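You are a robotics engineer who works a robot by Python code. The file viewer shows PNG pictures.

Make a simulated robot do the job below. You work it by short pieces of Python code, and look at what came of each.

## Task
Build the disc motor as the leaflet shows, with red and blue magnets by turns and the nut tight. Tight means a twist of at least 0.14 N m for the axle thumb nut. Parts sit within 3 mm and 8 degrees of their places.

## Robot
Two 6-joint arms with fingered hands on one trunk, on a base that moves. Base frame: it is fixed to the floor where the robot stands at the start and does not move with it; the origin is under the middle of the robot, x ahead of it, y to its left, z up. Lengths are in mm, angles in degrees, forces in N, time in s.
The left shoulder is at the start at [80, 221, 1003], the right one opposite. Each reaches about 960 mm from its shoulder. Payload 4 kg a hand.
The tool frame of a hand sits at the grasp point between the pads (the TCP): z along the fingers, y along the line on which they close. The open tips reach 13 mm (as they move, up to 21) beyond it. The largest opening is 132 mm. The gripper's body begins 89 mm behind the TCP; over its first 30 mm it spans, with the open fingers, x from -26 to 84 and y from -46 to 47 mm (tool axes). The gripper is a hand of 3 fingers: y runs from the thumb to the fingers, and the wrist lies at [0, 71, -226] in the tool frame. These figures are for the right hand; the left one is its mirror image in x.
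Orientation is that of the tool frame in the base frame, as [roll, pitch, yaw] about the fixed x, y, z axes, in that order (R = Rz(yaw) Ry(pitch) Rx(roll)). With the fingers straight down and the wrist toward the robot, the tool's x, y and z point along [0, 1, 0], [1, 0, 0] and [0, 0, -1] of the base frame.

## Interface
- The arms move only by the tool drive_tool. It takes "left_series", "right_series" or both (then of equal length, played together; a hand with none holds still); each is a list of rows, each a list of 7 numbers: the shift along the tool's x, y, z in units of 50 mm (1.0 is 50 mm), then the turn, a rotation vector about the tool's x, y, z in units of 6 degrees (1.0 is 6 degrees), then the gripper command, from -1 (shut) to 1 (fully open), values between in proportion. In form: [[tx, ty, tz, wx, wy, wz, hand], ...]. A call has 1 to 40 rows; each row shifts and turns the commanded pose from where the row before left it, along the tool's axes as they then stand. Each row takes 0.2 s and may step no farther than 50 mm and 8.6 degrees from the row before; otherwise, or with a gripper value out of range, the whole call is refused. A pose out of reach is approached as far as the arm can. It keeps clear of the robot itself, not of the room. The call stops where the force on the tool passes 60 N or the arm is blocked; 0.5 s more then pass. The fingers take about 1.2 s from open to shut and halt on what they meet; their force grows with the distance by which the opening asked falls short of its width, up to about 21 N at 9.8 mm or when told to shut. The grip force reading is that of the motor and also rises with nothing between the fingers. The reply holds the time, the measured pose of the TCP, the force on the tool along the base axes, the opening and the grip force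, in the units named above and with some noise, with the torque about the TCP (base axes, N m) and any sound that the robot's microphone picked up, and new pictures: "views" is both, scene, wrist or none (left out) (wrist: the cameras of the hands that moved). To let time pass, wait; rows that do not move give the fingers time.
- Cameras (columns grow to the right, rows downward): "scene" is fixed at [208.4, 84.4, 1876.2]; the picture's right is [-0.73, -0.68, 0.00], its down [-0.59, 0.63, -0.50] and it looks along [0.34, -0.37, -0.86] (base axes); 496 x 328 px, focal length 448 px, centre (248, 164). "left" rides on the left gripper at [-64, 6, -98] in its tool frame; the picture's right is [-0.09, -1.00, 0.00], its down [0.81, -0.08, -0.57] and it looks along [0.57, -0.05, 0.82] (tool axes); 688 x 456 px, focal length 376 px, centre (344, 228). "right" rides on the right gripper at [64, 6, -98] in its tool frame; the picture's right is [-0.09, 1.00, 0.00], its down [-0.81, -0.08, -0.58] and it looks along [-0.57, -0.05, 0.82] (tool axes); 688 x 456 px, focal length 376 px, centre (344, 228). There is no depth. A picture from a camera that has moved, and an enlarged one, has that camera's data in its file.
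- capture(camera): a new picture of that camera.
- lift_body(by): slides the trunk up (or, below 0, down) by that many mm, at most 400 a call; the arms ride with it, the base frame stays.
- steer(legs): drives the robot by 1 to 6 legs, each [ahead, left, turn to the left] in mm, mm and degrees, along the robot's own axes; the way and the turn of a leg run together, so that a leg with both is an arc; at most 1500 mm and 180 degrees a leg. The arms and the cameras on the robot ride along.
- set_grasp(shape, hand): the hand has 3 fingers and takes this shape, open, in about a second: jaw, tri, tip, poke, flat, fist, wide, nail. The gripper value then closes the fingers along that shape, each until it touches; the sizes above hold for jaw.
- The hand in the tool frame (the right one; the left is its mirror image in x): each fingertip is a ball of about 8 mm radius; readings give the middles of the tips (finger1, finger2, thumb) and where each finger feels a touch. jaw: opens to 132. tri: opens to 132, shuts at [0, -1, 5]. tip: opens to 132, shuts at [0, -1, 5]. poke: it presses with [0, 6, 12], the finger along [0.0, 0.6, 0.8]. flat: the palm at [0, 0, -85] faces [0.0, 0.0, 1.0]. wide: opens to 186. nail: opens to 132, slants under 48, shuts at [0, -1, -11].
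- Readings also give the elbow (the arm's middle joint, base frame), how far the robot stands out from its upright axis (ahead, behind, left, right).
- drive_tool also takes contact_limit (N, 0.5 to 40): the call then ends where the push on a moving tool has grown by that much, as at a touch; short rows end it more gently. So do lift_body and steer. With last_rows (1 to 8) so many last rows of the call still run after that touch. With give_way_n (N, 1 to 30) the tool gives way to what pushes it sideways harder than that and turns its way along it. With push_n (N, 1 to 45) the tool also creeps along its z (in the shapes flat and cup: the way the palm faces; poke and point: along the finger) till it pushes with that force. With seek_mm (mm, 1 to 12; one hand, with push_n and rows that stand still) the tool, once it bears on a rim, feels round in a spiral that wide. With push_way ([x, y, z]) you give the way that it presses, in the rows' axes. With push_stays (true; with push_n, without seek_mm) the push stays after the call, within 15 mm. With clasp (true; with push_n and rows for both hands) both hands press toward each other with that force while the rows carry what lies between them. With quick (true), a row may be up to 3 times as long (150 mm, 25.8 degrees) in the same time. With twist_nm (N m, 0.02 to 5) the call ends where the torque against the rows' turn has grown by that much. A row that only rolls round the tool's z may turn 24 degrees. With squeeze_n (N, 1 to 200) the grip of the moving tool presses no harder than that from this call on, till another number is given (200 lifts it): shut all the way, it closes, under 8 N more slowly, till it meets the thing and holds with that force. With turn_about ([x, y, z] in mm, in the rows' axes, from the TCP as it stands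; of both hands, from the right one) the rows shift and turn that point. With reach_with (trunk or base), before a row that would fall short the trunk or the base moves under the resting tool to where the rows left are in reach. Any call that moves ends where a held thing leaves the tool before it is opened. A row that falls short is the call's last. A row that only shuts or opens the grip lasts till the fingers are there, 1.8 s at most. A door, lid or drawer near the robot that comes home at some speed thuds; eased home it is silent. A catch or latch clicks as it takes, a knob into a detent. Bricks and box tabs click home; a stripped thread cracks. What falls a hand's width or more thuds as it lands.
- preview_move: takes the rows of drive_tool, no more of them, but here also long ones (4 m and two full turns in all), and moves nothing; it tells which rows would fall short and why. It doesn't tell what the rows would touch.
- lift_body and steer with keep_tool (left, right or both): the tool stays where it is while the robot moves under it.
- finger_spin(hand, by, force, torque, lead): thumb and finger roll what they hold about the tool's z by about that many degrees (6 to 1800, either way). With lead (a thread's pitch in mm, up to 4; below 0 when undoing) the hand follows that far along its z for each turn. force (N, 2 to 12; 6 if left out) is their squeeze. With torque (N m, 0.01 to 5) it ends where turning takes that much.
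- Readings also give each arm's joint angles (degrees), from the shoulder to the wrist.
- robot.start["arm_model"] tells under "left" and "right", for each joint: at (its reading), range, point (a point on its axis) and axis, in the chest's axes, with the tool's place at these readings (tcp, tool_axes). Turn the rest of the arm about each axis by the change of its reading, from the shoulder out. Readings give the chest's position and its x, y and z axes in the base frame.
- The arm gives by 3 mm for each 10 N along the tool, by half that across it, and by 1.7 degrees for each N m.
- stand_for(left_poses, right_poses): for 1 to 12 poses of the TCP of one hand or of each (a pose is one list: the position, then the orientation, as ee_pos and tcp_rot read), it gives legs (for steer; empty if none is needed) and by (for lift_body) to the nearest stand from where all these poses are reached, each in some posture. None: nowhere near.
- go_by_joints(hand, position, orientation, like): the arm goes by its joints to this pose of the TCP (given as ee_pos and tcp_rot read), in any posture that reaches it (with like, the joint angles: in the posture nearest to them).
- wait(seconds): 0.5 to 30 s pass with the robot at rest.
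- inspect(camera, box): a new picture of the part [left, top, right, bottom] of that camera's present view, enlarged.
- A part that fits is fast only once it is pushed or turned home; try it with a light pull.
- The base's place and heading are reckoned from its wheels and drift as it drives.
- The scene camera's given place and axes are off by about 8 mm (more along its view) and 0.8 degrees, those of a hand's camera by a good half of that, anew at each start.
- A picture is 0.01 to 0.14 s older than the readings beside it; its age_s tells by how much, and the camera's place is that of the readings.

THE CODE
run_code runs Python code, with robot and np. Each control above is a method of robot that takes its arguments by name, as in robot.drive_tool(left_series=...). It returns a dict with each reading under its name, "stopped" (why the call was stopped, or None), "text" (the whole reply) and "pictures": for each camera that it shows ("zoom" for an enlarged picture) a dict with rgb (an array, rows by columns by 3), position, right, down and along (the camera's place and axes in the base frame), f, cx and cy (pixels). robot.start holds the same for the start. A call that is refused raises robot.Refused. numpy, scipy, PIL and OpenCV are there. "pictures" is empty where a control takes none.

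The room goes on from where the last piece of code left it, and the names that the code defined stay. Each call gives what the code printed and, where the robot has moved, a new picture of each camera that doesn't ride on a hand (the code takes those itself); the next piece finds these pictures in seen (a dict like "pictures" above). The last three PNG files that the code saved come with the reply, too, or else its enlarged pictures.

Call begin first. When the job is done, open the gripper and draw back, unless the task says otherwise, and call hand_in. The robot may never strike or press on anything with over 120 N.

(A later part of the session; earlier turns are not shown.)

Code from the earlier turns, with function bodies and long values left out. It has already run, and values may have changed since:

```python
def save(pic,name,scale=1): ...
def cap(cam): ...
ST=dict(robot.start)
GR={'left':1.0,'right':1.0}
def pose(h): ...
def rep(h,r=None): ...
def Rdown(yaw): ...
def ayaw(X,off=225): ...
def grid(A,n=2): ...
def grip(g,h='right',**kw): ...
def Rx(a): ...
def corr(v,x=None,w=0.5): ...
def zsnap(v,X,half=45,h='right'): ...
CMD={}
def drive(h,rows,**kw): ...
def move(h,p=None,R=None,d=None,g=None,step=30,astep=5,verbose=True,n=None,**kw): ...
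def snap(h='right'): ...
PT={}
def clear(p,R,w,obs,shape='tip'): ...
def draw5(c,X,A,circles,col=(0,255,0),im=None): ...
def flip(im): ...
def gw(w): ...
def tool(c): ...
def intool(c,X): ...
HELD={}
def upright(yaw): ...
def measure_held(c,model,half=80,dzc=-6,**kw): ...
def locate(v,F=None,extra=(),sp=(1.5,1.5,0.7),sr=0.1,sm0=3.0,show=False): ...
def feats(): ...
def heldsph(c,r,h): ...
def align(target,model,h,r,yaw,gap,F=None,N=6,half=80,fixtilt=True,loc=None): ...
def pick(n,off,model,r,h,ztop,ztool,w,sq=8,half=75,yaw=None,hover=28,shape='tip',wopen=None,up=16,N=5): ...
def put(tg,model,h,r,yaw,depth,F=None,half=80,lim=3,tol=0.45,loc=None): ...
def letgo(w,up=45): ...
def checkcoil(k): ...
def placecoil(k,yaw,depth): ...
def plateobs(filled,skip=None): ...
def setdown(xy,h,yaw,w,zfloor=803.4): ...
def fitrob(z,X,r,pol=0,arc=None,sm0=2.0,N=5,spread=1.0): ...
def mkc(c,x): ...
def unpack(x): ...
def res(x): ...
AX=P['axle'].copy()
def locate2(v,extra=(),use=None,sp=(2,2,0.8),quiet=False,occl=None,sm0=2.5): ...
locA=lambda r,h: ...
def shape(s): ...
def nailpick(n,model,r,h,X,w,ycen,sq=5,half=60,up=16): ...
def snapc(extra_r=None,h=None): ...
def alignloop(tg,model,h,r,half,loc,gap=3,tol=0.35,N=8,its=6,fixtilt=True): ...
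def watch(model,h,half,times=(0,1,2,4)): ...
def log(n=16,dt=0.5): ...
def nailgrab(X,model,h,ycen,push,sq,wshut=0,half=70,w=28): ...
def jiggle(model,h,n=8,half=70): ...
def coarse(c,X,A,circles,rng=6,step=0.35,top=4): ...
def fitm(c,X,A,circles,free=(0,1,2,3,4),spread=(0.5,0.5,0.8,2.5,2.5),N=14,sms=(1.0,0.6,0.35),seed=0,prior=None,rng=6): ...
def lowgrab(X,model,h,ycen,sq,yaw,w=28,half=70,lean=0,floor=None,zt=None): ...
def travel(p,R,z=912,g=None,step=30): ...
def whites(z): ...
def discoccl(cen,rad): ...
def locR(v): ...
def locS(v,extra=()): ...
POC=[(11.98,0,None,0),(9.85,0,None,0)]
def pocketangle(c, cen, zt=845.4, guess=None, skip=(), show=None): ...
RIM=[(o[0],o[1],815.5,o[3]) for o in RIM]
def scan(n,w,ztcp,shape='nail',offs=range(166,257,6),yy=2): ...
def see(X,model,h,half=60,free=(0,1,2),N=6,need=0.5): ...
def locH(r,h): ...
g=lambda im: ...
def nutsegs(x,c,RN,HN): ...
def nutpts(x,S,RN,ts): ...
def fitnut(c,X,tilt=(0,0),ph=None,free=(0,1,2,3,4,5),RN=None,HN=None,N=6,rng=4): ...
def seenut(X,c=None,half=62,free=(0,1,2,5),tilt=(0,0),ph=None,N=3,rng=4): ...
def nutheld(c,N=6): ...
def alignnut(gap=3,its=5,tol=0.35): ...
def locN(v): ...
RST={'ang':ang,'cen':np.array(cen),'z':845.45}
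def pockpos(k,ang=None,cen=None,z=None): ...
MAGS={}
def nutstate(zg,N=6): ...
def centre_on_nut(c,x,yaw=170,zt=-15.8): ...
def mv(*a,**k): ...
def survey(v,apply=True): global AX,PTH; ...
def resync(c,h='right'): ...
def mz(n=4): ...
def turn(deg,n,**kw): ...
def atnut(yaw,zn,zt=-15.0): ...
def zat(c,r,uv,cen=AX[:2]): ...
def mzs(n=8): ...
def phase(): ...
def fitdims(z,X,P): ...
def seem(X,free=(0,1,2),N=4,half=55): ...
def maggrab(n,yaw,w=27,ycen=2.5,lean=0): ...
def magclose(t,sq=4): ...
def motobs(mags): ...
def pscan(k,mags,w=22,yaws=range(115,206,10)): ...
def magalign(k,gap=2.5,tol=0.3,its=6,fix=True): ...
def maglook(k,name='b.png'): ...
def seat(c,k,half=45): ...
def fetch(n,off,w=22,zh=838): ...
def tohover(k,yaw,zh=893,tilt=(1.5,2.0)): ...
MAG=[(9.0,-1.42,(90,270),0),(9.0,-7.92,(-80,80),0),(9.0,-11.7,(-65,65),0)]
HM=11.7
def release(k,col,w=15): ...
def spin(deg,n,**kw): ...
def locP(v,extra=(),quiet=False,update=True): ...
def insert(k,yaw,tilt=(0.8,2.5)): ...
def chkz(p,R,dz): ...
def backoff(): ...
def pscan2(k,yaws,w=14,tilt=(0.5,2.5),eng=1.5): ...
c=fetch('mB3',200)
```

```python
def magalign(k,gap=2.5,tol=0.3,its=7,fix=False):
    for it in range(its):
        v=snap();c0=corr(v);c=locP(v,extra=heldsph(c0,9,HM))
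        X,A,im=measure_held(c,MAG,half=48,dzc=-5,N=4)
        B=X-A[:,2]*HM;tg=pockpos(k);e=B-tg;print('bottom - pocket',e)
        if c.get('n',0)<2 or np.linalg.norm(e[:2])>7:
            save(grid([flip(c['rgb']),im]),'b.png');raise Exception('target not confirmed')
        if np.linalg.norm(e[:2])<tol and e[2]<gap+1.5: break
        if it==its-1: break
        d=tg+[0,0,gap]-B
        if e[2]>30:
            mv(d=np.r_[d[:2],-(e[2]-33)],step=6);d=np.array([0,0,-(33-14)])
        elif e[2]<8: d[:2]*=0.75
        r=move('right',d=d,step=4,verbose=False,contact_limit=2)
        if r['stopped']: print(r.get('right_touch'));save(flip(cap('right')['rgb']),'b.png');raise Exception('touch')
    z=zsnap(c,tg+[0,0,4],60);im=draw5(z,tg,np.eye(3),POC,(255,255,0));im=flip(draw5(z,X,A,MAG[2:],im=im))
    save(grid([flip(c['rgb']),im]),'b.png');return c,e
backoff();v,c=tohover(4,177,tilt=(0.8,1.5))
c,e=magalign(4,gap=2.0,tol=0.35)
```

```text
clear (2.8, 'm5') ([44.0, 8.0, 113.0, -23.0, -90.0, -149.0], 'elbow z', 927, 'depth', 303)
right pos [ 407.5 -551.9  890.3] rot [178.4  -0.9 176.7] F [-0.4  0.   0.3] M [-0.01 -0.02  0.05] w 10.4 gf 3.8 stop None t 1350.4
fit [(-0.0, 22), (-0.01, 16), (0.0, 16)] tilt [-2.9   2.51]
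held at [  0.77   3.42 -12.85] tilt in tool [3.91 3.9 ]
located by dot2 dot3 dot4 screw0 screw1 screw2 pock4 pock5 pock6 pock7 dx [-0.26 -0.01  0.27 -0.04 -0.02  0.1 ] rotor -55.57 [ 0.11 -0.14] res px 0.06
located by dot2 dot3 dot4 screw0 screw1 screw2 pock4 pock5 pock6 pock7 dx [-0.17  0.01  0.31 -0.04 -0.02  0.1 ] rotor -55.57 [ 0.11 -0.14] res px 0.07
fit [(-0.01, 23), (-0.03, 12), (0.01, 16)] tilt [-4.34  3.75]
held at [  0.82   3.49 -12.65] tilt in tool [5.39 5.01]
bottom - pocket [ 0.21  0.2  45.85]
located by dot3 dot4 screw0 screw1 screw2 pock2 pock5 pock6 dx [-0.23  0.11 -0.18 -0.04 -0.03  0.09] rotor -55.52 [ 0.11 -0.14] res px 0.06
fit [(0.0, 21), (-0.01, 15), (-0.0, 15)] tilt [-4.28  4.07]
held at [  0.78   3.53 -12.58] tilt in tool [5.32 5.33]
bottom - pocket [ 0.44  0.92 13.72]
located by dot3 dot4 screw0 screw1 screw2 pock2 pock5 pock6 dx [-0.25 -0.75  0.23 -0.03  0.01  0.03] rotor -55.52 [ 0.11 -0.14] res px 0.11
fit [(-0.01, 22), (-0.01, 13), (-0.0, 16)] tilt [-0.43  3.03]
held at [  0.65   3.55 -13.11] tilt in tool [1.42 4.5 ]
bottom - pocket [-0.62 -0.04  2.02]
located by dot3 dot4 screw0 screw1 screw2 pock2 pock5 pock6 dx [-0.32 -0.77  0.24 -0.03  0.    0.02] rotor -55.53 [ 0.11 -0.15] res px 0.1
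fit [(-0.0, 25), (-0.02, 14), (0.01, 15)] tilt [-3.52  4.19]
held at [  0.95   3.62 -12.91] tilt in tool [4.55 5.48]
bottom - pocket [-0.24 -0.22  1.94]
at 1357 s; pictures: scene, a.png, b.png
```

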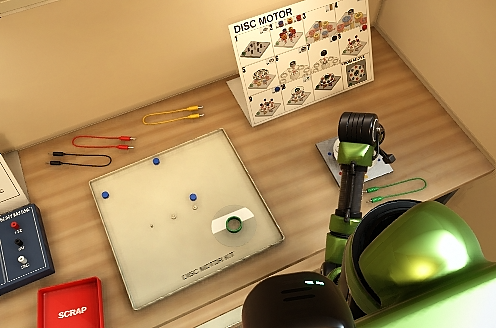

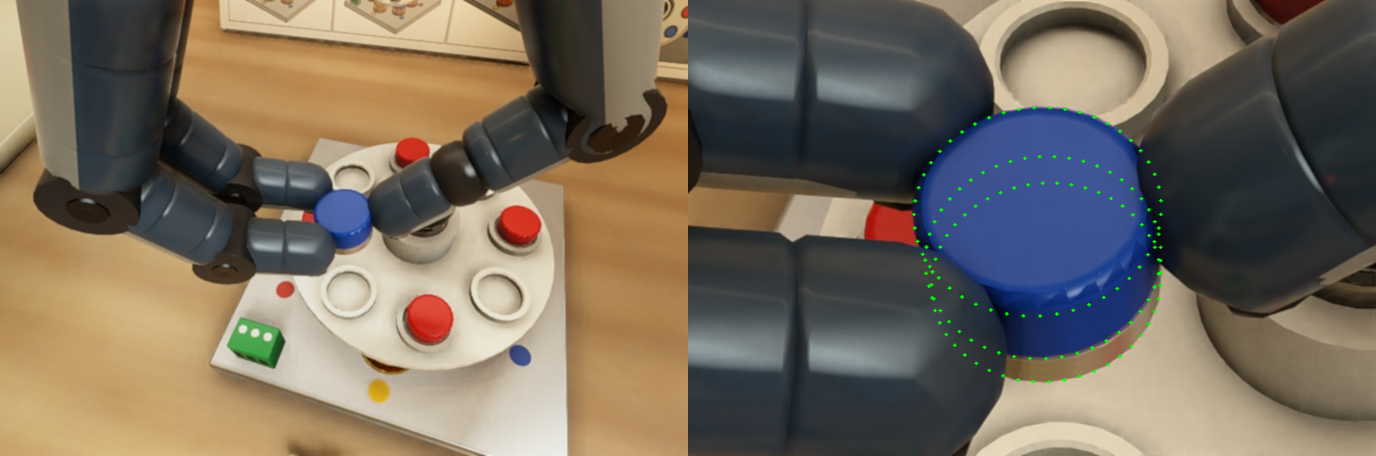

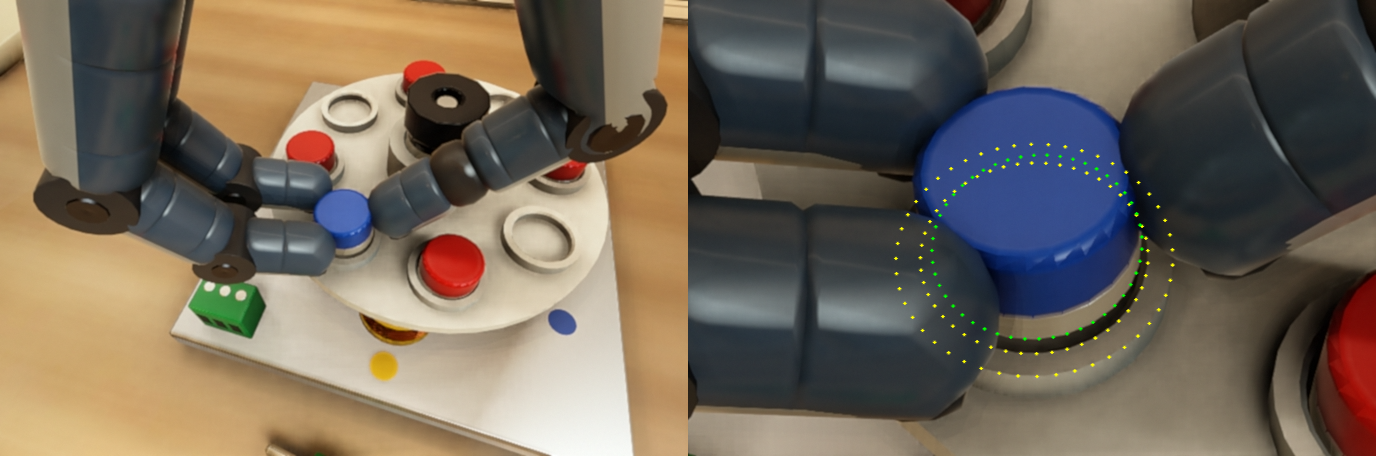

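```python
def lower(k,e):
    r=move('right',d=[-e[0]*0.5,-e[1]*0.5,-(e[2]+2.0)],step=0.75,contact_limit=1.2);print(r.get('right_touch'))
    c=corr(snap());z=zsnap(c,pockpos(k)+[0,0,4],55)
    save(grid([flip(c['rgb']),flip(z['rgb'])]),'a.png')
lower(4,e)
```

```text
right pos [ 406.5 -552.7  842.2] rot [178.4  -0.9 176.7] F [-0.5 -0.1  0.4] M [ 0.03  0.   -0.01] w 10.4 gf 4.2 stop None t 1358.1
[[6.4, 7.9, -9.0], [-6.4, 7.7, -9.9], [0.3, -7.8, -11.8]]
at 1359 s; pictures: scene, a.png
```

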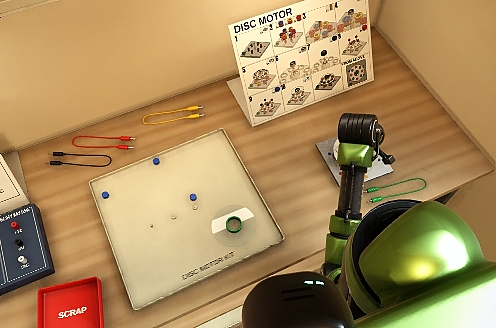

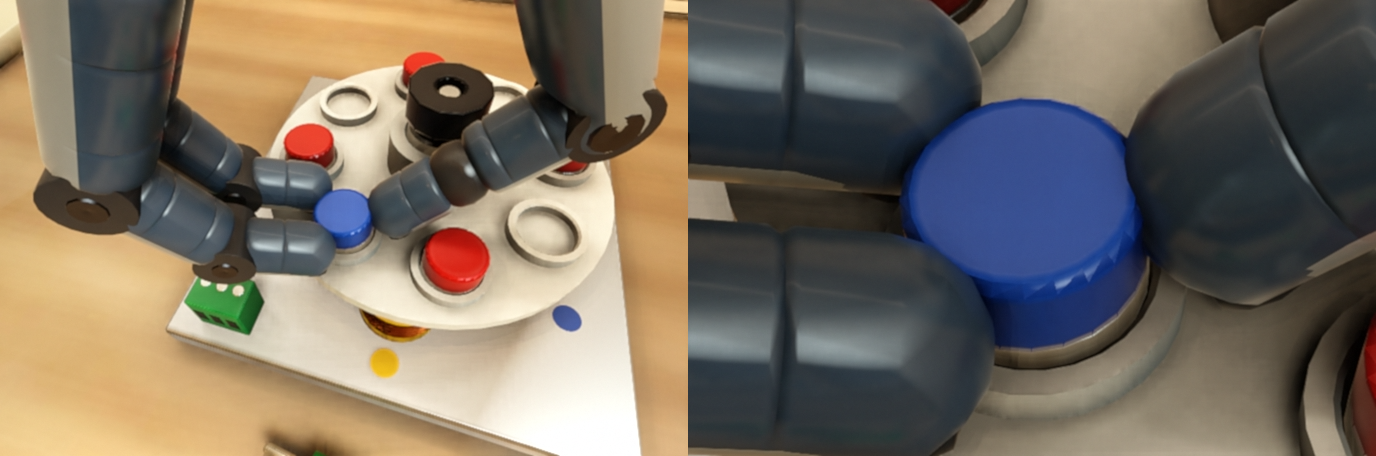

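```python
c=release(4,'B',w=14.5)
for n in ('mB1','mB2','mB4'): scan(n,21,802.2,offs=range(148,263,6))
```

```text
right pos [ 406.4 -552.6  842. ] rot [178.4  -0.9 176.7] F [ 0.4 -0.1 -0.7] M [ 0.02 -0.02  0.01] w 14.2 gf 0.0 stop None t 1359.9
None
located by dot2 dot3 dot4 screw0 screw1 screw2 pock1 pock2 pock3 pock4 pock5 pock6 pock7 dx [-0.42  0.2   0.35 -0.04 -0.    0.06] rotor -55.03 [-0.02 -0.04] res px 0.24
magnet 4 [0.16 0.35 0.  ] [(0.02, 30), (0.03, 19)]
mB1 az -4: 148:7.4 154:5.4 160:3.4 166:1.5peg1 172:-0.4peg1 178:-2.1peg1 184:-3.5peg1 190:-4.6peg1 196:-5.2peg1 202:-5.3peg1 208:-5.0peg1 214:-4.6peg1 220:-4.5peg1 226:-3.4peg1 232:-2.6peg1 238:-0.9peg1 244:-1.9peg1 250:-3.2peg1 256:-4.1peg1 262:-4.6peg1
mB2 az -3: 148:-8.1rim 154:-7.5rim 160:-5.8rim 166:-3.9rim 172:-2.1rim 178:-0.3rim 184:-2.0rim 190:-3.9rim 196:-5.5rim 202:-7.0rim 208:-7.6rim 214:-8.7rim 220:-9.0rim 226:-9.0rim 232:-9.0rim 238:-8.6rim 244:-8.2rim 250:-8.0rim 256:-8.1rim 262:-8.3rim
mB4 az 9: 148:-5.4rim 154:-5.7rim 160:-5.8rim 166:-5.8rim 172:-5.8rim 178:-5.8rim 184:-5.8rim 190:-5.8rim 196:-5.6rim 202:-5.0rim 208:-4.2rim 214:-2.9rim 220:-1.3rim 226:1.1rim 232:3.9 238:6.7 244:8.7 250:10.4 256:10.5 262:7.7
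at 1364 s; pictures: scene, b.png
```

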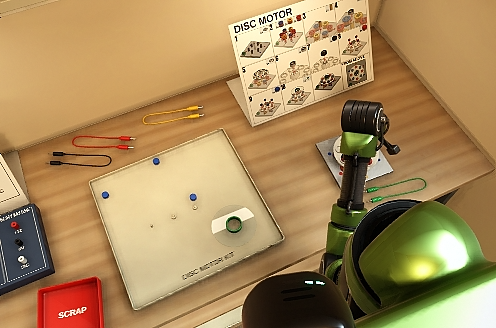

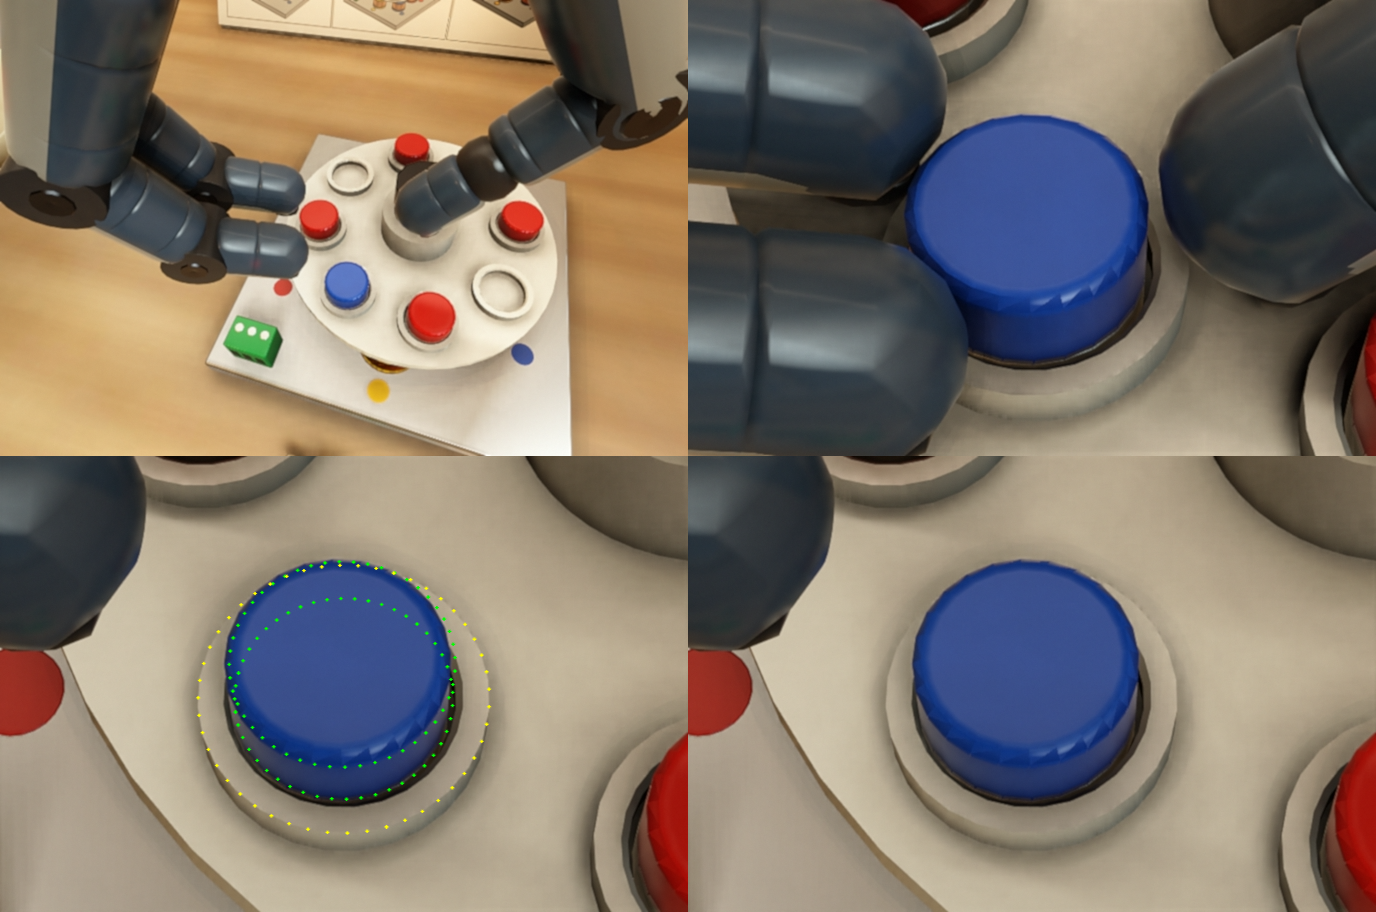

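```python
resync(c);mv(np.r_[CMD['right'][0][:2],905],step=15)
mv(np.r_[600,-330,905],Rdown(205),step=30)
c=fetch('mB4',246)
```

```text
yaw 255.7685662727076 clear (9.3, 'rim') ([-23.0, 40.0, 55.0, -19.0, -60.0, -149.0], 'elbow z', 1031, 'depth', 451)
right pos [850.8 -44.2 838.9] rot [-179.9    0.1 -104.3] F [0.2 0.4 0.2] M [-0.02 -0.02  0.  ] w 22.5 gf 0.0 stop None t 1372.9
seen [847.96 -43.36 815.9 ] [(-0.09, 28), (-0.05, 26), (-0.03, 16)] in tool [-0.53  2.88 22.83]
seen [848.3  -43.51 815.9 ] [(-0.06, 26), (-0.03, 23), (-0.02, 21)] in tool [0.25 3.14 0.04]
right pos [851.5 -44.1 801.7] rot [ 179.9    0.  -104. ] F [-0.3 -0.3  2.2] M [-0.02  0.01  0.  ] w 21.9 gf 0.2 stop stopped in row 6 (right hand): the force on the tool changed by as much as was asked; the commanded pose now lies on the row's line, as far along as the tool got t 1378.5
[None, None, [0.1, -17.7, -1.9]]
seen [848.74 -43.44 815.45] [(-0.01, 29), (-0.0, 25), (-0.0, 21)] in tool [  0.23   2.6  -13.18]
right pos [851.4 -44.  801.7] rot [ 179.8    0.  -104. ] F [-0.6 -1.   0.2] M [-0.02  0.    0.  ] w 10.9 gf 4.0 stop None t 1380.5
[[12.1, 12.4, -11.2], [-12.1, 13.0, -11.1], [0.2, -14.5, -11.8]] [[7.0, 8.1, -8.5], [-5.9, 8.8, -8.0], [0.2, -6.8, -10.8]]
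right pos [850.9 -43.3 817.2] rot [ 179.8    0.  -104. ] F [ 0.3 -0.5  0. ] M [-0.02  0.02  0.  ] w 10.9 gf 3.7 stop None t 1382.0
[[6.9, 7.7, -7.9], [-5.9, 8.6, -7.0], [0.1, -7.2, -11.7]]
fit [(-0.01, 20), (-0.04, 17), (0.04, 16)] tilt [-2.62 -0.98]
held at [  0.42   3.15 -13.72] tilt in tool [1.59 2.51]
at 1382 s; pictures: scene, a.png
```

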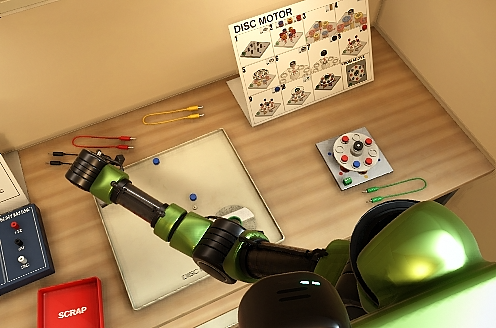

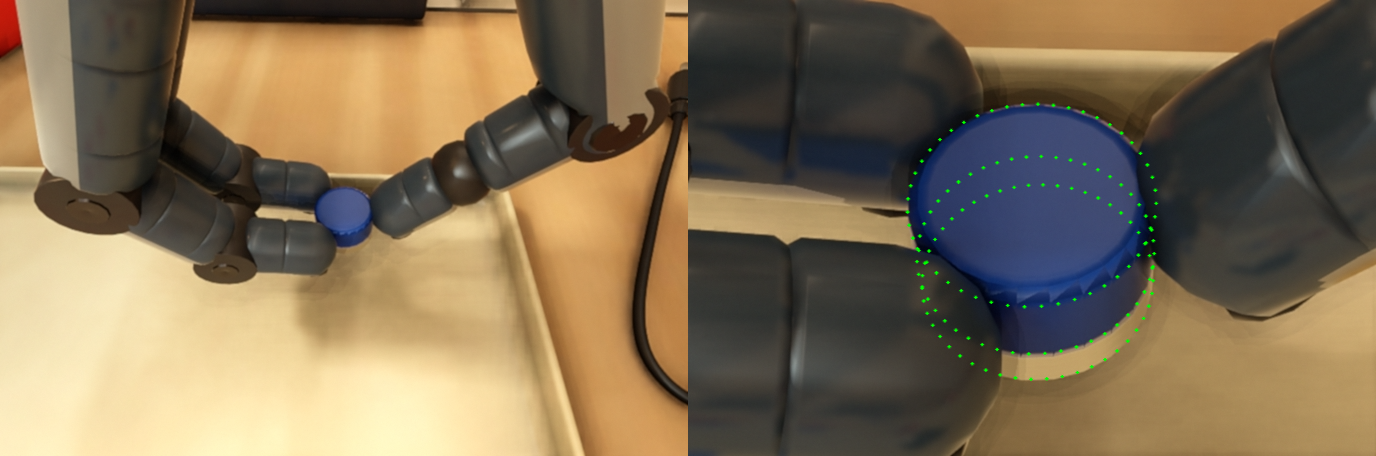

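```python
p0,R0=CMD['right'];mv(np.r_[p0[:2],900],step=15);mv(np.r_[690,-200,900],Rdown(225),step=22,astep=3.2)
v,c=tohover(2,161,tilt=(0.8,1.5))
c,e=magalign(2,gap=2.0,tol=0.35)
if np.linalg.norm(e[:2])<0.7: lower(2,e)
```

```text
clear (2.0, 'm1') ([38.0, 17.0, 101.0, -34.0, -96.0, -130.0], 'elbow z', 944, 'depth', 357)
right pos [ 466.9 -562.7  893. ] rot [178.5  -0.6 160.9] F [ 0.1 -0.1 -0.4] M [-0.03  0.01 -0.02] w 10.9 gf 3.9 stop None t 1393.1
fit [(-0.02, 25), (-0.01, 17), (0.0, 16)] tilt [-0.44  2.76]
held at [  0.01   3.22 -13.02] tilt in tool [1.89 3.87]
located by dot2 pock0 pock1 pock2 pock3 pock6 pock7 dx [-0.88 -0.45  0.18 -0.01 -0.03  0.05] rotor -55.1 [-0.14  0.02] res px 0.08
located by dot2 pock0 pock1 pock2 pock3 pock6 pock7 dx [-0.87 -0.45  0.14 -0.01 -0.03  0.05] rotor -55.1 [-0.14  0.01] res px 0.08
fit [(-0.01, 24), (-0.01, 16), (0.01, 16)] tilt [-0.36  2.42]
held at [  0.03   3.2  -13.09] tilt in tool [1.67 3.57]
bottom - pocket [-1.11  0.33 49.18]
located by pock3 pock6 pock7 dx [0.15 0.07 0.46 0.   0.02 0.  ] rotor -55.31 [0.25 0.15] res px 0.15
fit [(-0.02, 22), (-0.0, 18), (-0.0, 16)] tilt [0.43 0.85]
held at [  0.23   3.14 -13.56] tilt in tool [0.45 2.33]
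bottom - pocket [-0.81  0.06 13.66]
located by pock3 pock7 dx [-0.13 -0.06 -0.21  0.    0.   -0.  ] rotor -55.2 [0.25 0.15] res px 0.0
fit [(-0.0, 21), (-0.01, 19), (0.01, 16)] tilt [0.39 3.18]
held at [  0.12   3.28 -13.29] tilt in tool [1.19 4.5 ]
bottom - pocket [ 0.33 -0.66  2.57]
located by pock3 pock7 dx [-0.77  0.3   0.75 -0.01  0.   -0.  ] rotor -55.26 [0.26 0.15] res px 0.01
fit [(-0.01, 22), (-0.01, 18), (0.01, 16)] tilt [0.33 1.53]
held at [  0.24   3.2  -13.52] tilt in tool [0.7  2.92]
bottom - pocket [0.42 0.35 2.09]
located by pock3 pock7 dx [-0.62 -0.39  0.77 -0.02  0.   -0.  ] rotor -55.22 [0.26 0.16] res px 0.01
fit [(-0.02, 23), (-0.02, 18), (0.01, 16)] tilt [0.37 2.18]
held at [  0.17   3.24 -13.4 ] tilt in tool [0.87 3.53]
bottom - pocket [-0.39  0.31  1.95]
located by pock3 pock7 dx [-0.62 -0.34  0.74 -0.02  0.   -0.  ] rotor -55.22 [0.26 0.16] res px 0.01
fit [(-0.01, 23), (-0.02, 18), (0.01, 16)] tilt [0.43 1.61]
held at [  0.21   3.2  -13.5 ] tilt in tool [0.62 3.01]
bottom - pocket [-0.41  0.39  2.07]
located by pock3 pock7 dx [ 0.23  0.01 -0.24  0.01  0.    0.  ] rotor -55.2 [0.25 0.15] res px 0.0
fit [(-0.01, 22), (-0.01, 18), (0.0, 16)] tilt [0.24 2.27]
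held at [  0.21   3.26 -13.44] tilt in tool [1.02 3.56]
bottom - pocket [0.67 0.29 1.72]
at 1403 s; pictures: scene, a.png, b.png
```

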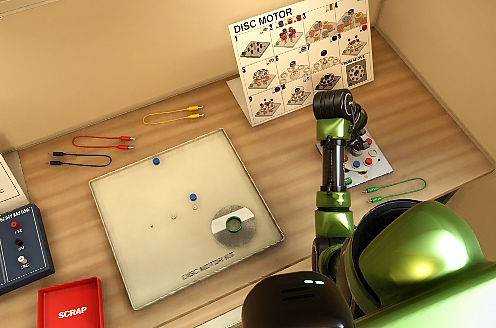

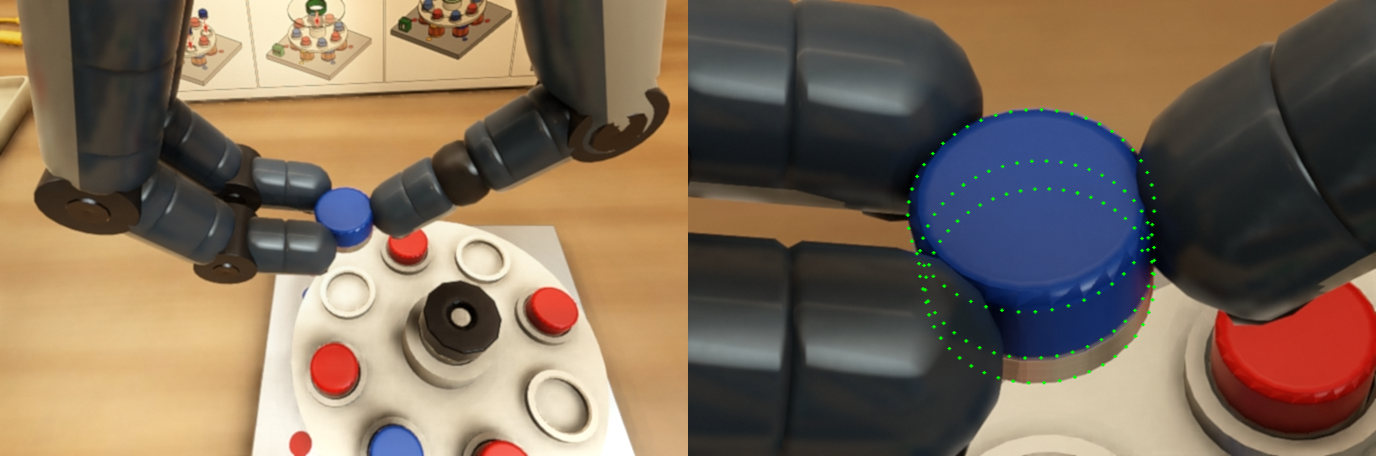

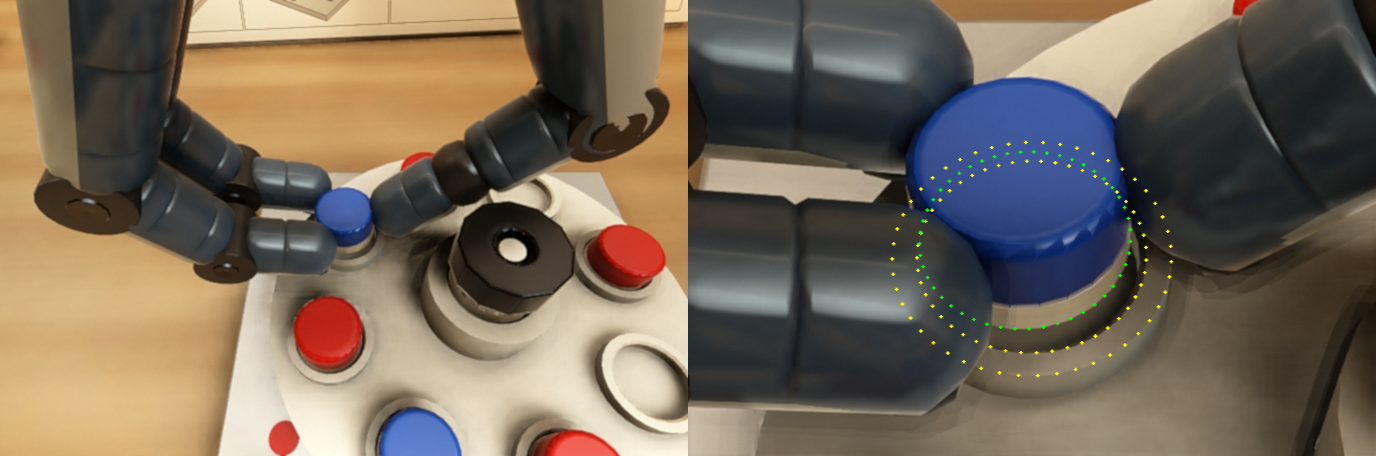

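```python
lower(2,e*np.array([1.2,1.6,1]))
```

```text
right pos [ 467.9 -563.   842.6] rot [178.7  -0.5 160.7] F [0.1 0.5 0.1] M [-0.01 -0.01  0.01] w 11.0 gf 3.6 stop None t 1404.9
[[6.7, 8.9, -8.1], [-6.5, 8.0, -9.3], [-0.5, -6.9, -12.1]]
at 1405 s; pictures: scene, a.png
```

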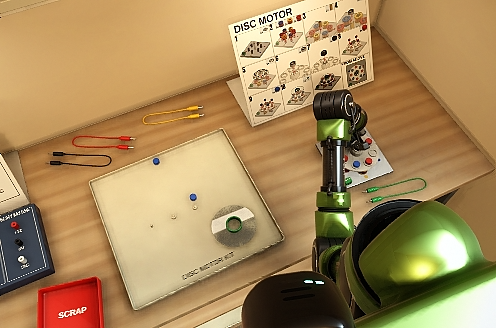

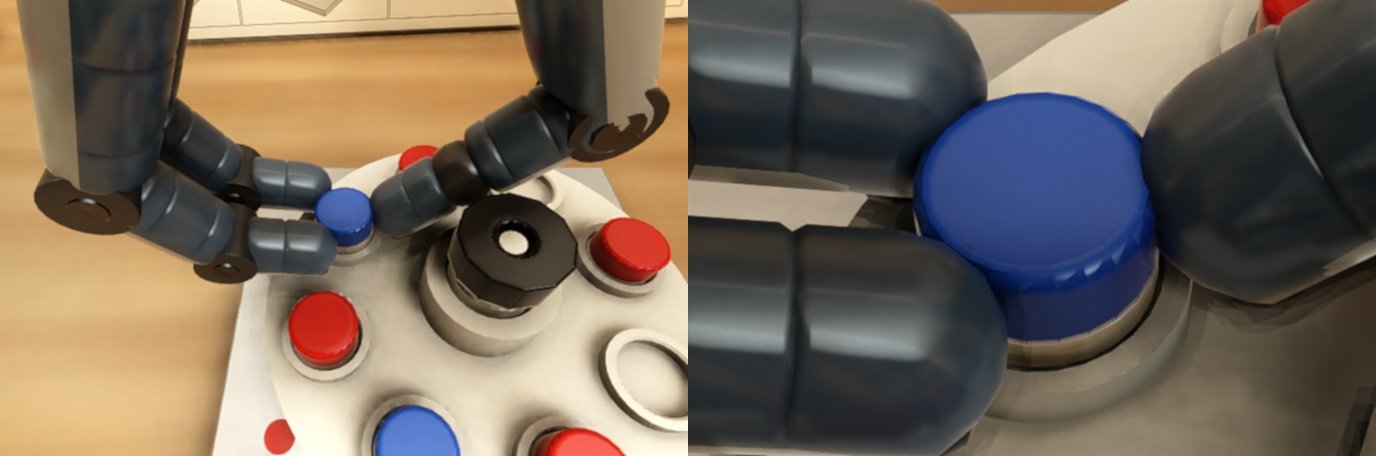

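```python
c=release(2,'B',w=15)
```

```text
right pos [ 468.  -562.9  842.5] rot [178.7  -0.5 160.7] F [0.4 0.4 0.2] M [ 0.   -0.01  0.02] w 14.9 gf 0.2 stop None t 1406.3
None
located by pock0 pock1 pock2 pock3 pock6 pock7 dx [-0.4   0.24 -0.25  0.01 -0.04 -0.  ] rotor -54.8 [0.26 0.15] res px 0.03
magnet 2 [ 0.31 -0.34  0.  ] [(0.01, 30), (0.03, 23)]
at 1410 s; pictures: scene, b.png
```

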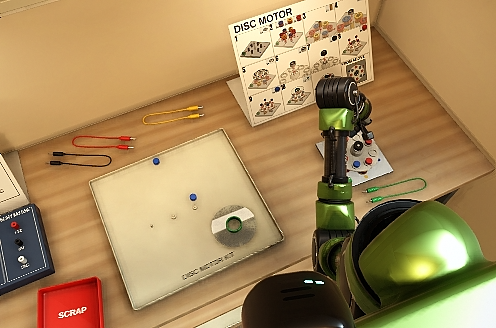

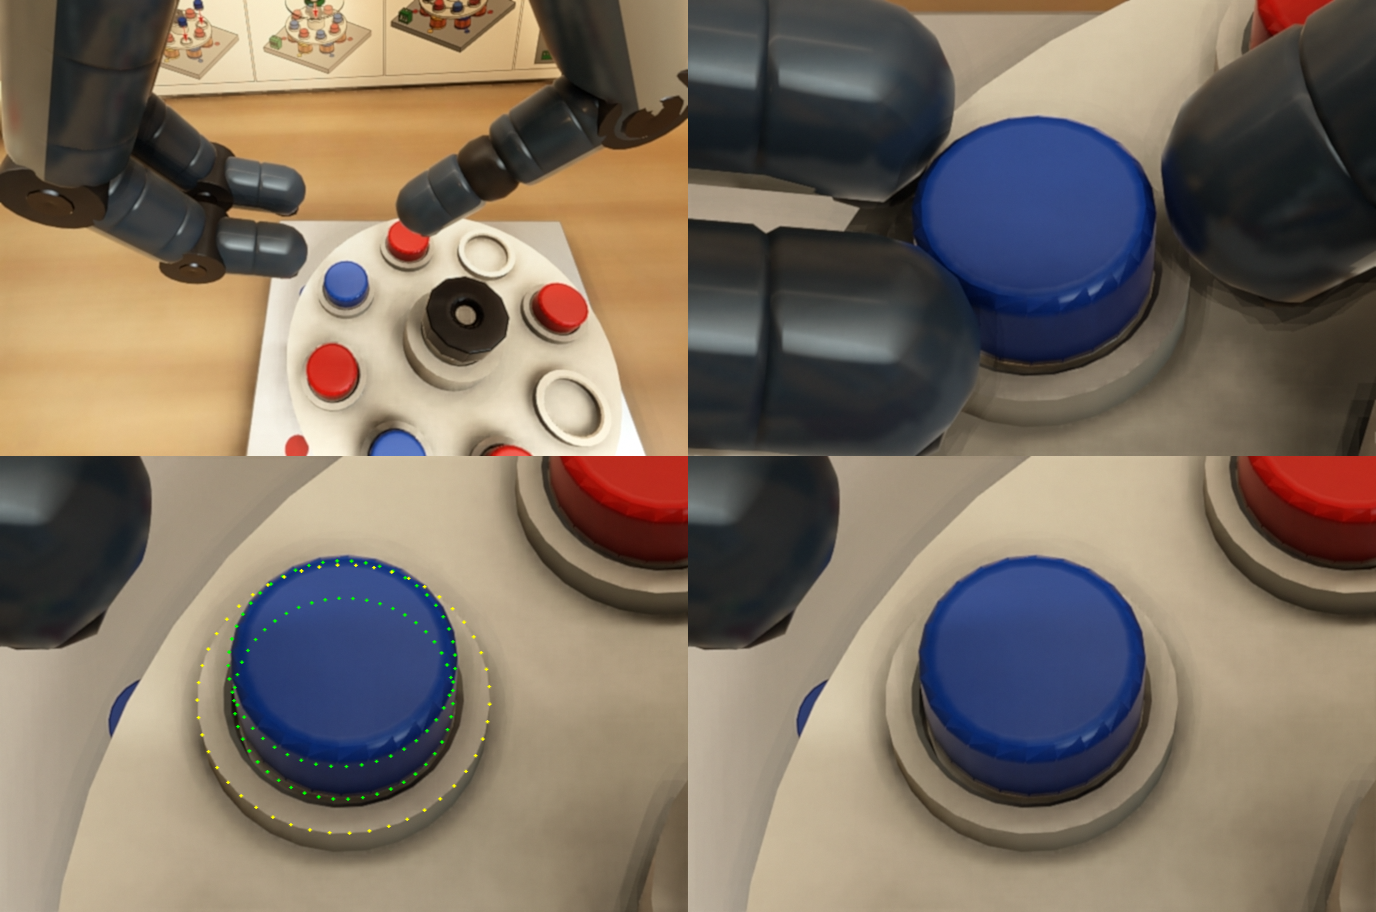

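```python
for y in (125,130,135,190,195,200):
    print(y,[chkz(np.r_[AX[:2],z],Rdown(y)@Rx(-1.2),0) for z in (848,865,905)])
for y in (143,146,160,163): print(y,chkz(np.r_[pockpos(0,19.3 if y<150 else 109.3)[:2],842],Rdown(y),0),chkz(np.r_[pockpos(0,19.3 if y<150 else 109.3)[:2],900],Rdown(y),0))
print([ (j['range']) for j in robot.start['arm_model']['right']['joints']] if 'joints' in robot.start['arm_model']['right'] else robot.start['arm_model']['right'])
```

```text
125 [[42.0, 21.0, 95.0, -43.0, -112.0, -105.0], [42.0, 22.0, 97.0, -43.0, -114.0, -107.0], None]
130 [[42.0, 20.0, 96.0, -42.0, -109.0, -109.0], [42.0, 21.0, 98.0, -42.0, -111.0, -111.0], None]
135 [[42.0, 20.0, 98.0, -41.0, -107.0, -113.0], [42.0, 21.0, 99.0, -41.0, -109.0, -115.0], [42.0, 23.0, 102.0, -43.0, -113.0, -119.0]]
190 [[46.0, 13.0, 108.0, -15.0, -84.0, -160.0], [46.0, 14.0, 109.0, -15.0, -87.0, -160.0], [46.0, 17.0, 112.0, -15.0, -93.0, -162.0]]
195 [[47.0, 12.0, 108.0, -11.0, -83.0, -165.0], [47.0, 14.0, 109.0, -11.0, -86.0, -165.0], [47.0, 17.0, 113.0, -11.0, -92.0, -166.0]]
200 [[48.0, 12.0, 108.0, -8.0, -82.0, -170.0], [48.0, 13.0, 110.0, -8.0, -85.0, -170.0], [48.0, 16.0, 113.0, -8.0, -91.0, -171.0]]
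143 [36.0, 20.0, 95.0, -41.0, -104.0, -114.0] [36.0, 24.0, 100.0, -43.0, -110.0, -120.0]
146 [36.0, 20.0, 96.0, -40.0, -102.0, -116.0] [36.0, 23.0, 101.0, -42.0, -109.0, -122.0]
160 [40.0, 9.0, 111.0, -34.0, -96.0, -132.0] [40.0, 13.0, 116.0, -35.0, -104.0, -137.0]
163 [41.0, 9.0, 112.0, -32.0, -94.0, -134.0] [41.0, 13.0, 117.0, -33.0, -102.0, -139.0]
{'at': [1.05, 79.17, 0.0, 130.02, 0.72, 110.94, -0.55], 'range': [[-107.0, 107.0], [-66.0, 124.0], [0.0, 0.0], [2.0, 147.0], [-164.0, 164.0], [-115.0, 115.0], [-172.0, 172.0]], 'point': [[76.4, -221.3, 103.9], [76.8, -221.3, 0.3], [187.3, -223.3, -20.5], [452.2, -228.1, -31.7], [431.7, -227.8, 82.3], [317.6, -225.8, 285.0], [272.9, -225.8, 231.1]], 'axis': [[0.0032, 0.0005, -1.0], [-0.0183, -0.9998, -0.0005], [0.0, 0.0, 0.0], [-0.0183, -0.9998, -0.0005], [-0.4903, 0.0085, 0.8715], [-0.0073, -1.0, 0.0057], [-0.6387, 0.0003, -0.7695]], 'slides': [False, False, False, False, False, False, False], 'tcp': [248.1, -225.7, 59.0], 'tool_axes': [[-0.0001, 1.0, 0.0005], [1.0, 0.0001, 0.0054], [0.0054, 0.0005, -1.0]]}
at 1410 s; pictures: none, as the robot has not moved
```

```python
def rimready(yaw):
    p0,R0=CMD['right'];mv(np.r_[p0[:2],max(p0[2],910)],step=15)
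    if ST['right_shape']!='tip': shape('tip');GR['right']=1.0
    R=Rdown(yaw)@Rx(-1.2);travel(np.r_[RST['cen'],905],R,z=905,g=1.0)
    c=locP(snap());resync(c);mv(np.r_[RST['cen'],861],R,step=12)
def stroke(yaw,deg):
    R=Rdown(yaw)@Rx(-1.2)
    mv(np.r_[RST['cen'],861],R,astep=5)
    c=locP(snap());t=intool(c,np.r_[RST['cen'],840]);print('axle in tool',t)
    if c['n']<3 or np.abs(c['dx'][:3]).max()>2.5: raise Exception('check the plate')
    pt,Rt=tool(c)
    r=move('right',d=np.r_[RST['cen'],848.2]-pt,step=3,contact_limit=2,verbose=False)
    if r['stopped']: raise Exception('touch')
    r=grip(gw(112),squeeze_n=3);print('w',ST['right_grip_width'],r.get('right_touch'))
    y0=np.degrees(np.arctan2(*pose('right')[1][[1,0],0]))
    r=spin(deg,max(4,int(abs(deg)/3.6)),contact_limit=4);rep('right',r)
    y1=np.degrees(np.arctan2(*pose('right')[1][[1,0],0]));dy=(y1-y0+180)%360-180
    drive('right',[[0,0,0,0,0,0,1.0]]*2);RST['ang']+=dy
    mv(d=[0,0,13],step=6)
    c=locP(snap());save(flip(c['rgb']),'a.png')
    if r['stopped']: raise Exception('stopped')
    return c
resync(c);rimready(189);c=stroke(189,-49)
```

```text
right pos [ 432.7 -586.4  905.7] rot [ 178.8   -0.1 -171.2] F [ 0.2 -0.2 -0.5] M [-0.02  0.   -0.01] w 131.8 gf 0.0 stop None t 1414.4
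located by screw0 screw1 screw2 pock0 pock1 pock2 pock3 pock4 pock5 pock6 pock7 dx [-0.24  0.53 -0.08 -0.01 -0.01  0.07] rotor -54.68 [-0.06  0.1 ] res px 0.04
  dropped pock1
located by screw0 screw1 screw2 pock0 pock2 pock3 pock4 pock5 pock6 pock7 dx [ 0.18  0.31 -0.09 -0.02 -0.05  0.04] rotor -54.62 [0.01 0.13] res px 0.06
axle in tool [-0.84 -0.23 20.6 ]
w 118.2 [[10.1, 60.3, 9.1], [-10.9, 58.8, 9.0], [-0.7, -61.7, 5.0]]
right pos [ 432.9 -586.8  849.1] rot [178.6   0.1 140.1] F [-1.2  0.8  1.7] M [ 0.01 -0.01  0.01] w 117.9 gf 2.6 stop None t 1422.6
located by pock0 pock2 pock3 pock4 pock5 pock6 pock7 dx [-0.96  0.17  0.48 -0.05 -0.06 -0.  ] rotor -102.5 [0.26 0.15] res px 0.13
at 1426 s; pictures: scene, a.png
```

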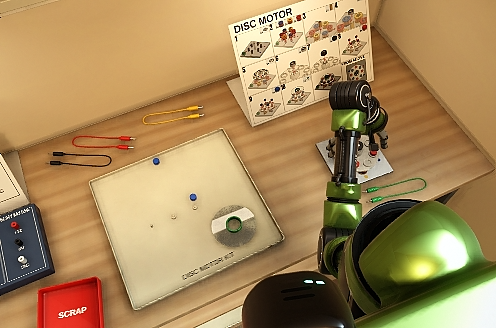

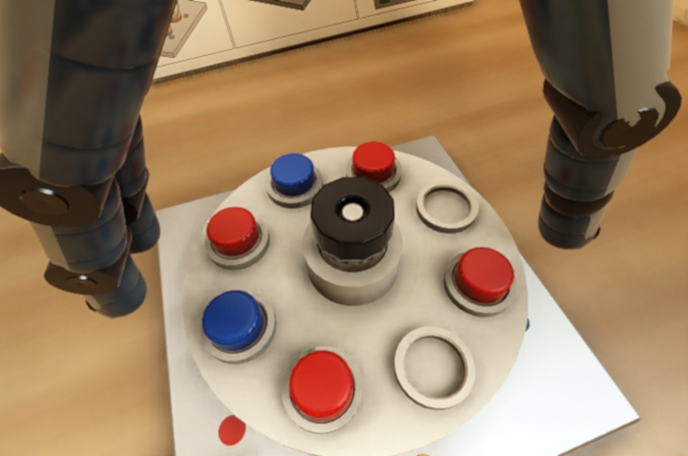

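```python
TGT=109.3-360
for i in (3,2,1):
    deg=(TGT-RST['ang'])/i-0.9;print('stroke',deg);assert -54<deg<-40
    c=stroke(190,deg)
mv(np.r_[CMD['right'][0][:2],905],Rdown(160),step=12,astep=3)
c=locP(snap());save(flip(c['rgb']),'a.png')
```

```text
stroke -50.29883884313843
  dropped pock3
located by screw0 screw1 screw2 pock0 pock1 pock2 pock4 pock5 pock6 pock7 dx [ 0.18  0.21  0.15 -0.02  0.03  0.06] rotor -102.6 [-0.19  0.44] res px 0.34
axle in tool [-0.39  0.39 20.3 ]
w 120.1 [[10.5, 58.4, 8.3], [-9.5, 58.8, 7.9], [-1.1, -63.5, 5.2]]
right pos [ 432.1 -585.5  847.5] rot [178.6   0.  140. ] F [-0.4  0.   0.1] M [-0.01  0.03  0.02] w 118.2 gf 2.6 stop None t 1435.2
  dropped pock6
  dropped pock3
  dropped pock4
located by dot2 pock0 pock5 pock7 dx [-1.58 -0.26  1.9  -0.15  0.03  0.04] rotor -147.34 [-0.21  0.01] res px 0.24
stroke -52.57872701894828
located by screw0 screw1 screw2 pock0 pock1 pock2 pock3 pock4 pock5 pock6 pock7 dx [-0.87  0.28 -0.38 -0.02 -0.09 -0.02] rotor -145.71 [0.49 0.08] res px 0.09
axle in tool [-2.09 -0.65 19.8 ]
w 118.7 [[10.5, 59.1, 8.1], [-11.3, 58.8, 8.2], [-0.6, -61.8, 3.6]]
right pos [ 432.  -588.1  847.6] rot [178.6  -0.1 137.6] F [-0.5  1.  -0.4] M [-0.02 -0.02 -0.02] w 117.9 gf 3.0 stop None t 1446.8
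  dropped pock3
located by dot2 pock0 pock1 pock2 pock4 pock5 pock6 pock7 dx [ 0.03  0.18  0.13 -0.07 -0.07  0.05] rotor -197.29 [-0.31 -0.4 ] res px 0.11
stroke -54.30901547153706
Traceback (most recent call last):
  File "code173", line 4, in <module>
    deg=(TGT-RST['ang'])/i-0.9;print('stroke',deg);assert -54<deg<-40
                                                          ^^^^^^^^^^^
AssertionError
at 1450 s; pictures: scene, a.png
```

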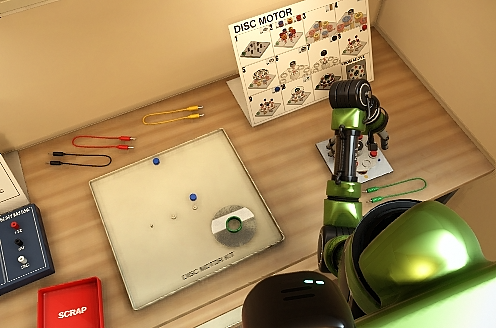

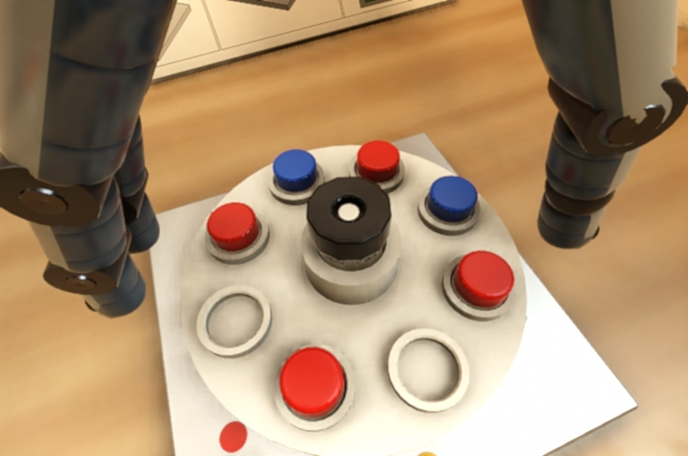

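```python
c=stroke(191,TGT-RST['ang']-0.9)
mv(np.r_[CMD['right'][0][:2],880],Rdown(150),step=8,astep=3)
mv(np.r_[CMD['right'][0][:2],910],Rdown(170),step=12,astep=4)
v=snap();c=locP(v);survey(v);save(flip(c['rgb']),'a.png')
```

```text
dropped pock4
  dropped pock5
located by dot3 screw0 screw1 screw2 pock0 pock1 pock2 pock3 pock6 pock7 dx [-0.74  0.26 -0.22 -0.01  0.06  0.01] rotor -197.17 [-0.17 -0.31] res px 0.09
axle in tool [-1.85 -0.88 20.5 ]
w 118.6 [[11.6, 60.3, 6.9], [-9.8, 60.4, 7.1], [1.5, -61.2, 3.8]]
right pos [ 431.4 -588.9  848. ] rot [178.5  -0.2 137.1] F [-0.6 -0.7  1. ] M [ 0.   -0.04  0.02] w 109.7 gf 1.0 stop None t 1459.5
located by pock0 pock1 pock2 pock3 pock4 pock5 pock6 pock7 dx [ 0.03 -0.27  0.   -0.04 -0.01  0.  ] rotor -252.28 [0.25 0.15] res px 0.05
located by screw0 screw1 screw2 pock0 pock1 pock2 pock3 pock4 pock5 pock6 pock7 dx [-0.48 -0.16 -0.05  0.   -0.03  0.03] rotor -252.25 [-0.48  0.82] res px 0.07
['axle', 'screw0', 'screw1', 'screw2'] shift [0.37 0.13] turn -0.04 res 0.04
at 1466 s; pictures: scene, a.png
```

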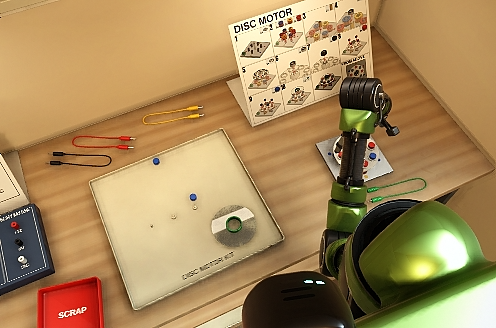

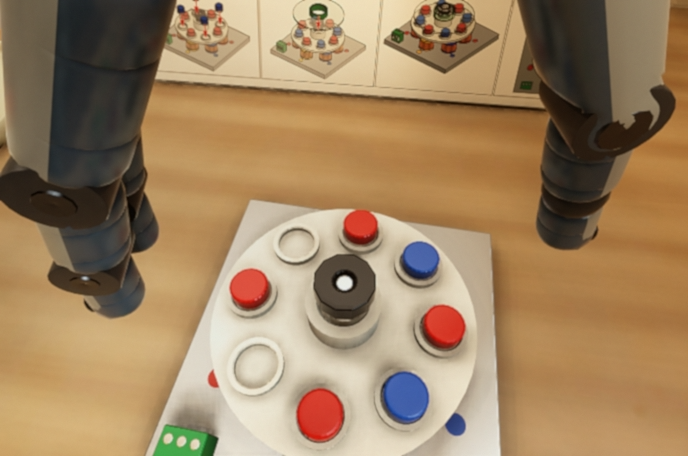

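```python
RST['ang']+=360
for n,offs in (('mB1',(148,154,160,166)),('mB2',(172,178,184))):
    for off in offs:
        R=Rdown(ayaw(PT[n],off));print(n,off,round(ayaw(PT[n],off)),[[chkz(np.r_[PT[n][:2],z],R,dz) for z in (802,838)] for dz in (0,40,80)])
near=[r for r in RIM if np.linalg.norm(r[0][:2]-PT['mB2'][:2])<40];print([(np.round(r[0],1),r[1],r[2]) for r in near][::3])
```

```text
mB1 148 144 [[None, None], [None, None], [None, None]]
mB1 154 150 [[None, None], [None, None], [[-13.0, 23.0, 70.0, -36.0, -113.0, -66.0], None]]
mB1 160 156 [[None, None], [None, None], [[-13.0, 22.0, 72.0, -38.0, -111.0, -71.0], [-13.0, 22.0, 78.0, -39.0, -115.0, -75.0]]]
mB1 166 162 [[None, None], [[-14.0, 21.0, 80.0, -40.0, -113.0, -81.0], None], [[-14.0, 21.0, 74.0, -39.0, -108.0, -76.0], [-14.0, 21.0, 79.0, -40.0, -112.0, -80.0]]]
mB2 172 168 [[[-12.0, 55.0, 27.0, -39.0, -93.0, -74.0], [-12.0, 53.0, 38.0, -39.0, -100.0, -80.0]], [None, [-12.0, 56.0, 25.0, -39.0, -92.0, -73.0]], [None, None]]
mB2 178 174 [[[-13.0, 52.0, 34.0, -40.0, -92.0, -81.0], [-13.0, 50.0, 43.0, -40.0, -98.0, -86.0]], [None, [-13.0, 52.0, 32.0, -40.0, -91.0, -80.0]], [None, None]]
mB2 184 180 [[[-13.0, 49.0, 39.0, -40.0, -90.0, -87.0], [-13.0, 48.0, 47.0, -40.0, -95.0, -91.0]], [[-13.0, 54.0, 23.0, -40.0, -81.0, -80.0], [-13.0, 49.0, 38.0, -40.0, -89.0, -86.0]], [None, [-13.0, 55.0, 20.0, -41.0, -80.0, -79.0]]]
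[(array([ 831.1, -244. ,    0. ]), 1.5, 815.5), (array([ 833.4, -238.4,    0. ]), 1.5, 815.5), (array([ 835.6, -232.8,    0. ]), 1.5, 815.5), (array([ 837.8, -227.2,    0. ]), 1.5, 815.5), (array([ 840. , -221.7,    0. ]), 1.5, 815.5), (array([ 842.2, -216.1,    0. ]), 1.5, 815.5), (array([ 844.4, -210.5,    0. ]), 1.5, 815.5), (array([ 846.6, -204.9,    0. ]), 1.5, 815.5), (array([ 848.8, -199.3,    0. ]), 1.5, 815.5), (array([ 851. , -193.8,    0. ]), 1.5, 815.5), (array([ 853.2, -188.2,    0. ]), 1.5, 815.5), (array([ 855.4, -182.6,    0. ]), 1.5, 815.5), (array([ 857.6, -177. ,    0. ]), 1.5, 815.5)]
at 1466 s; pictures: none, as the robot has not moved
```

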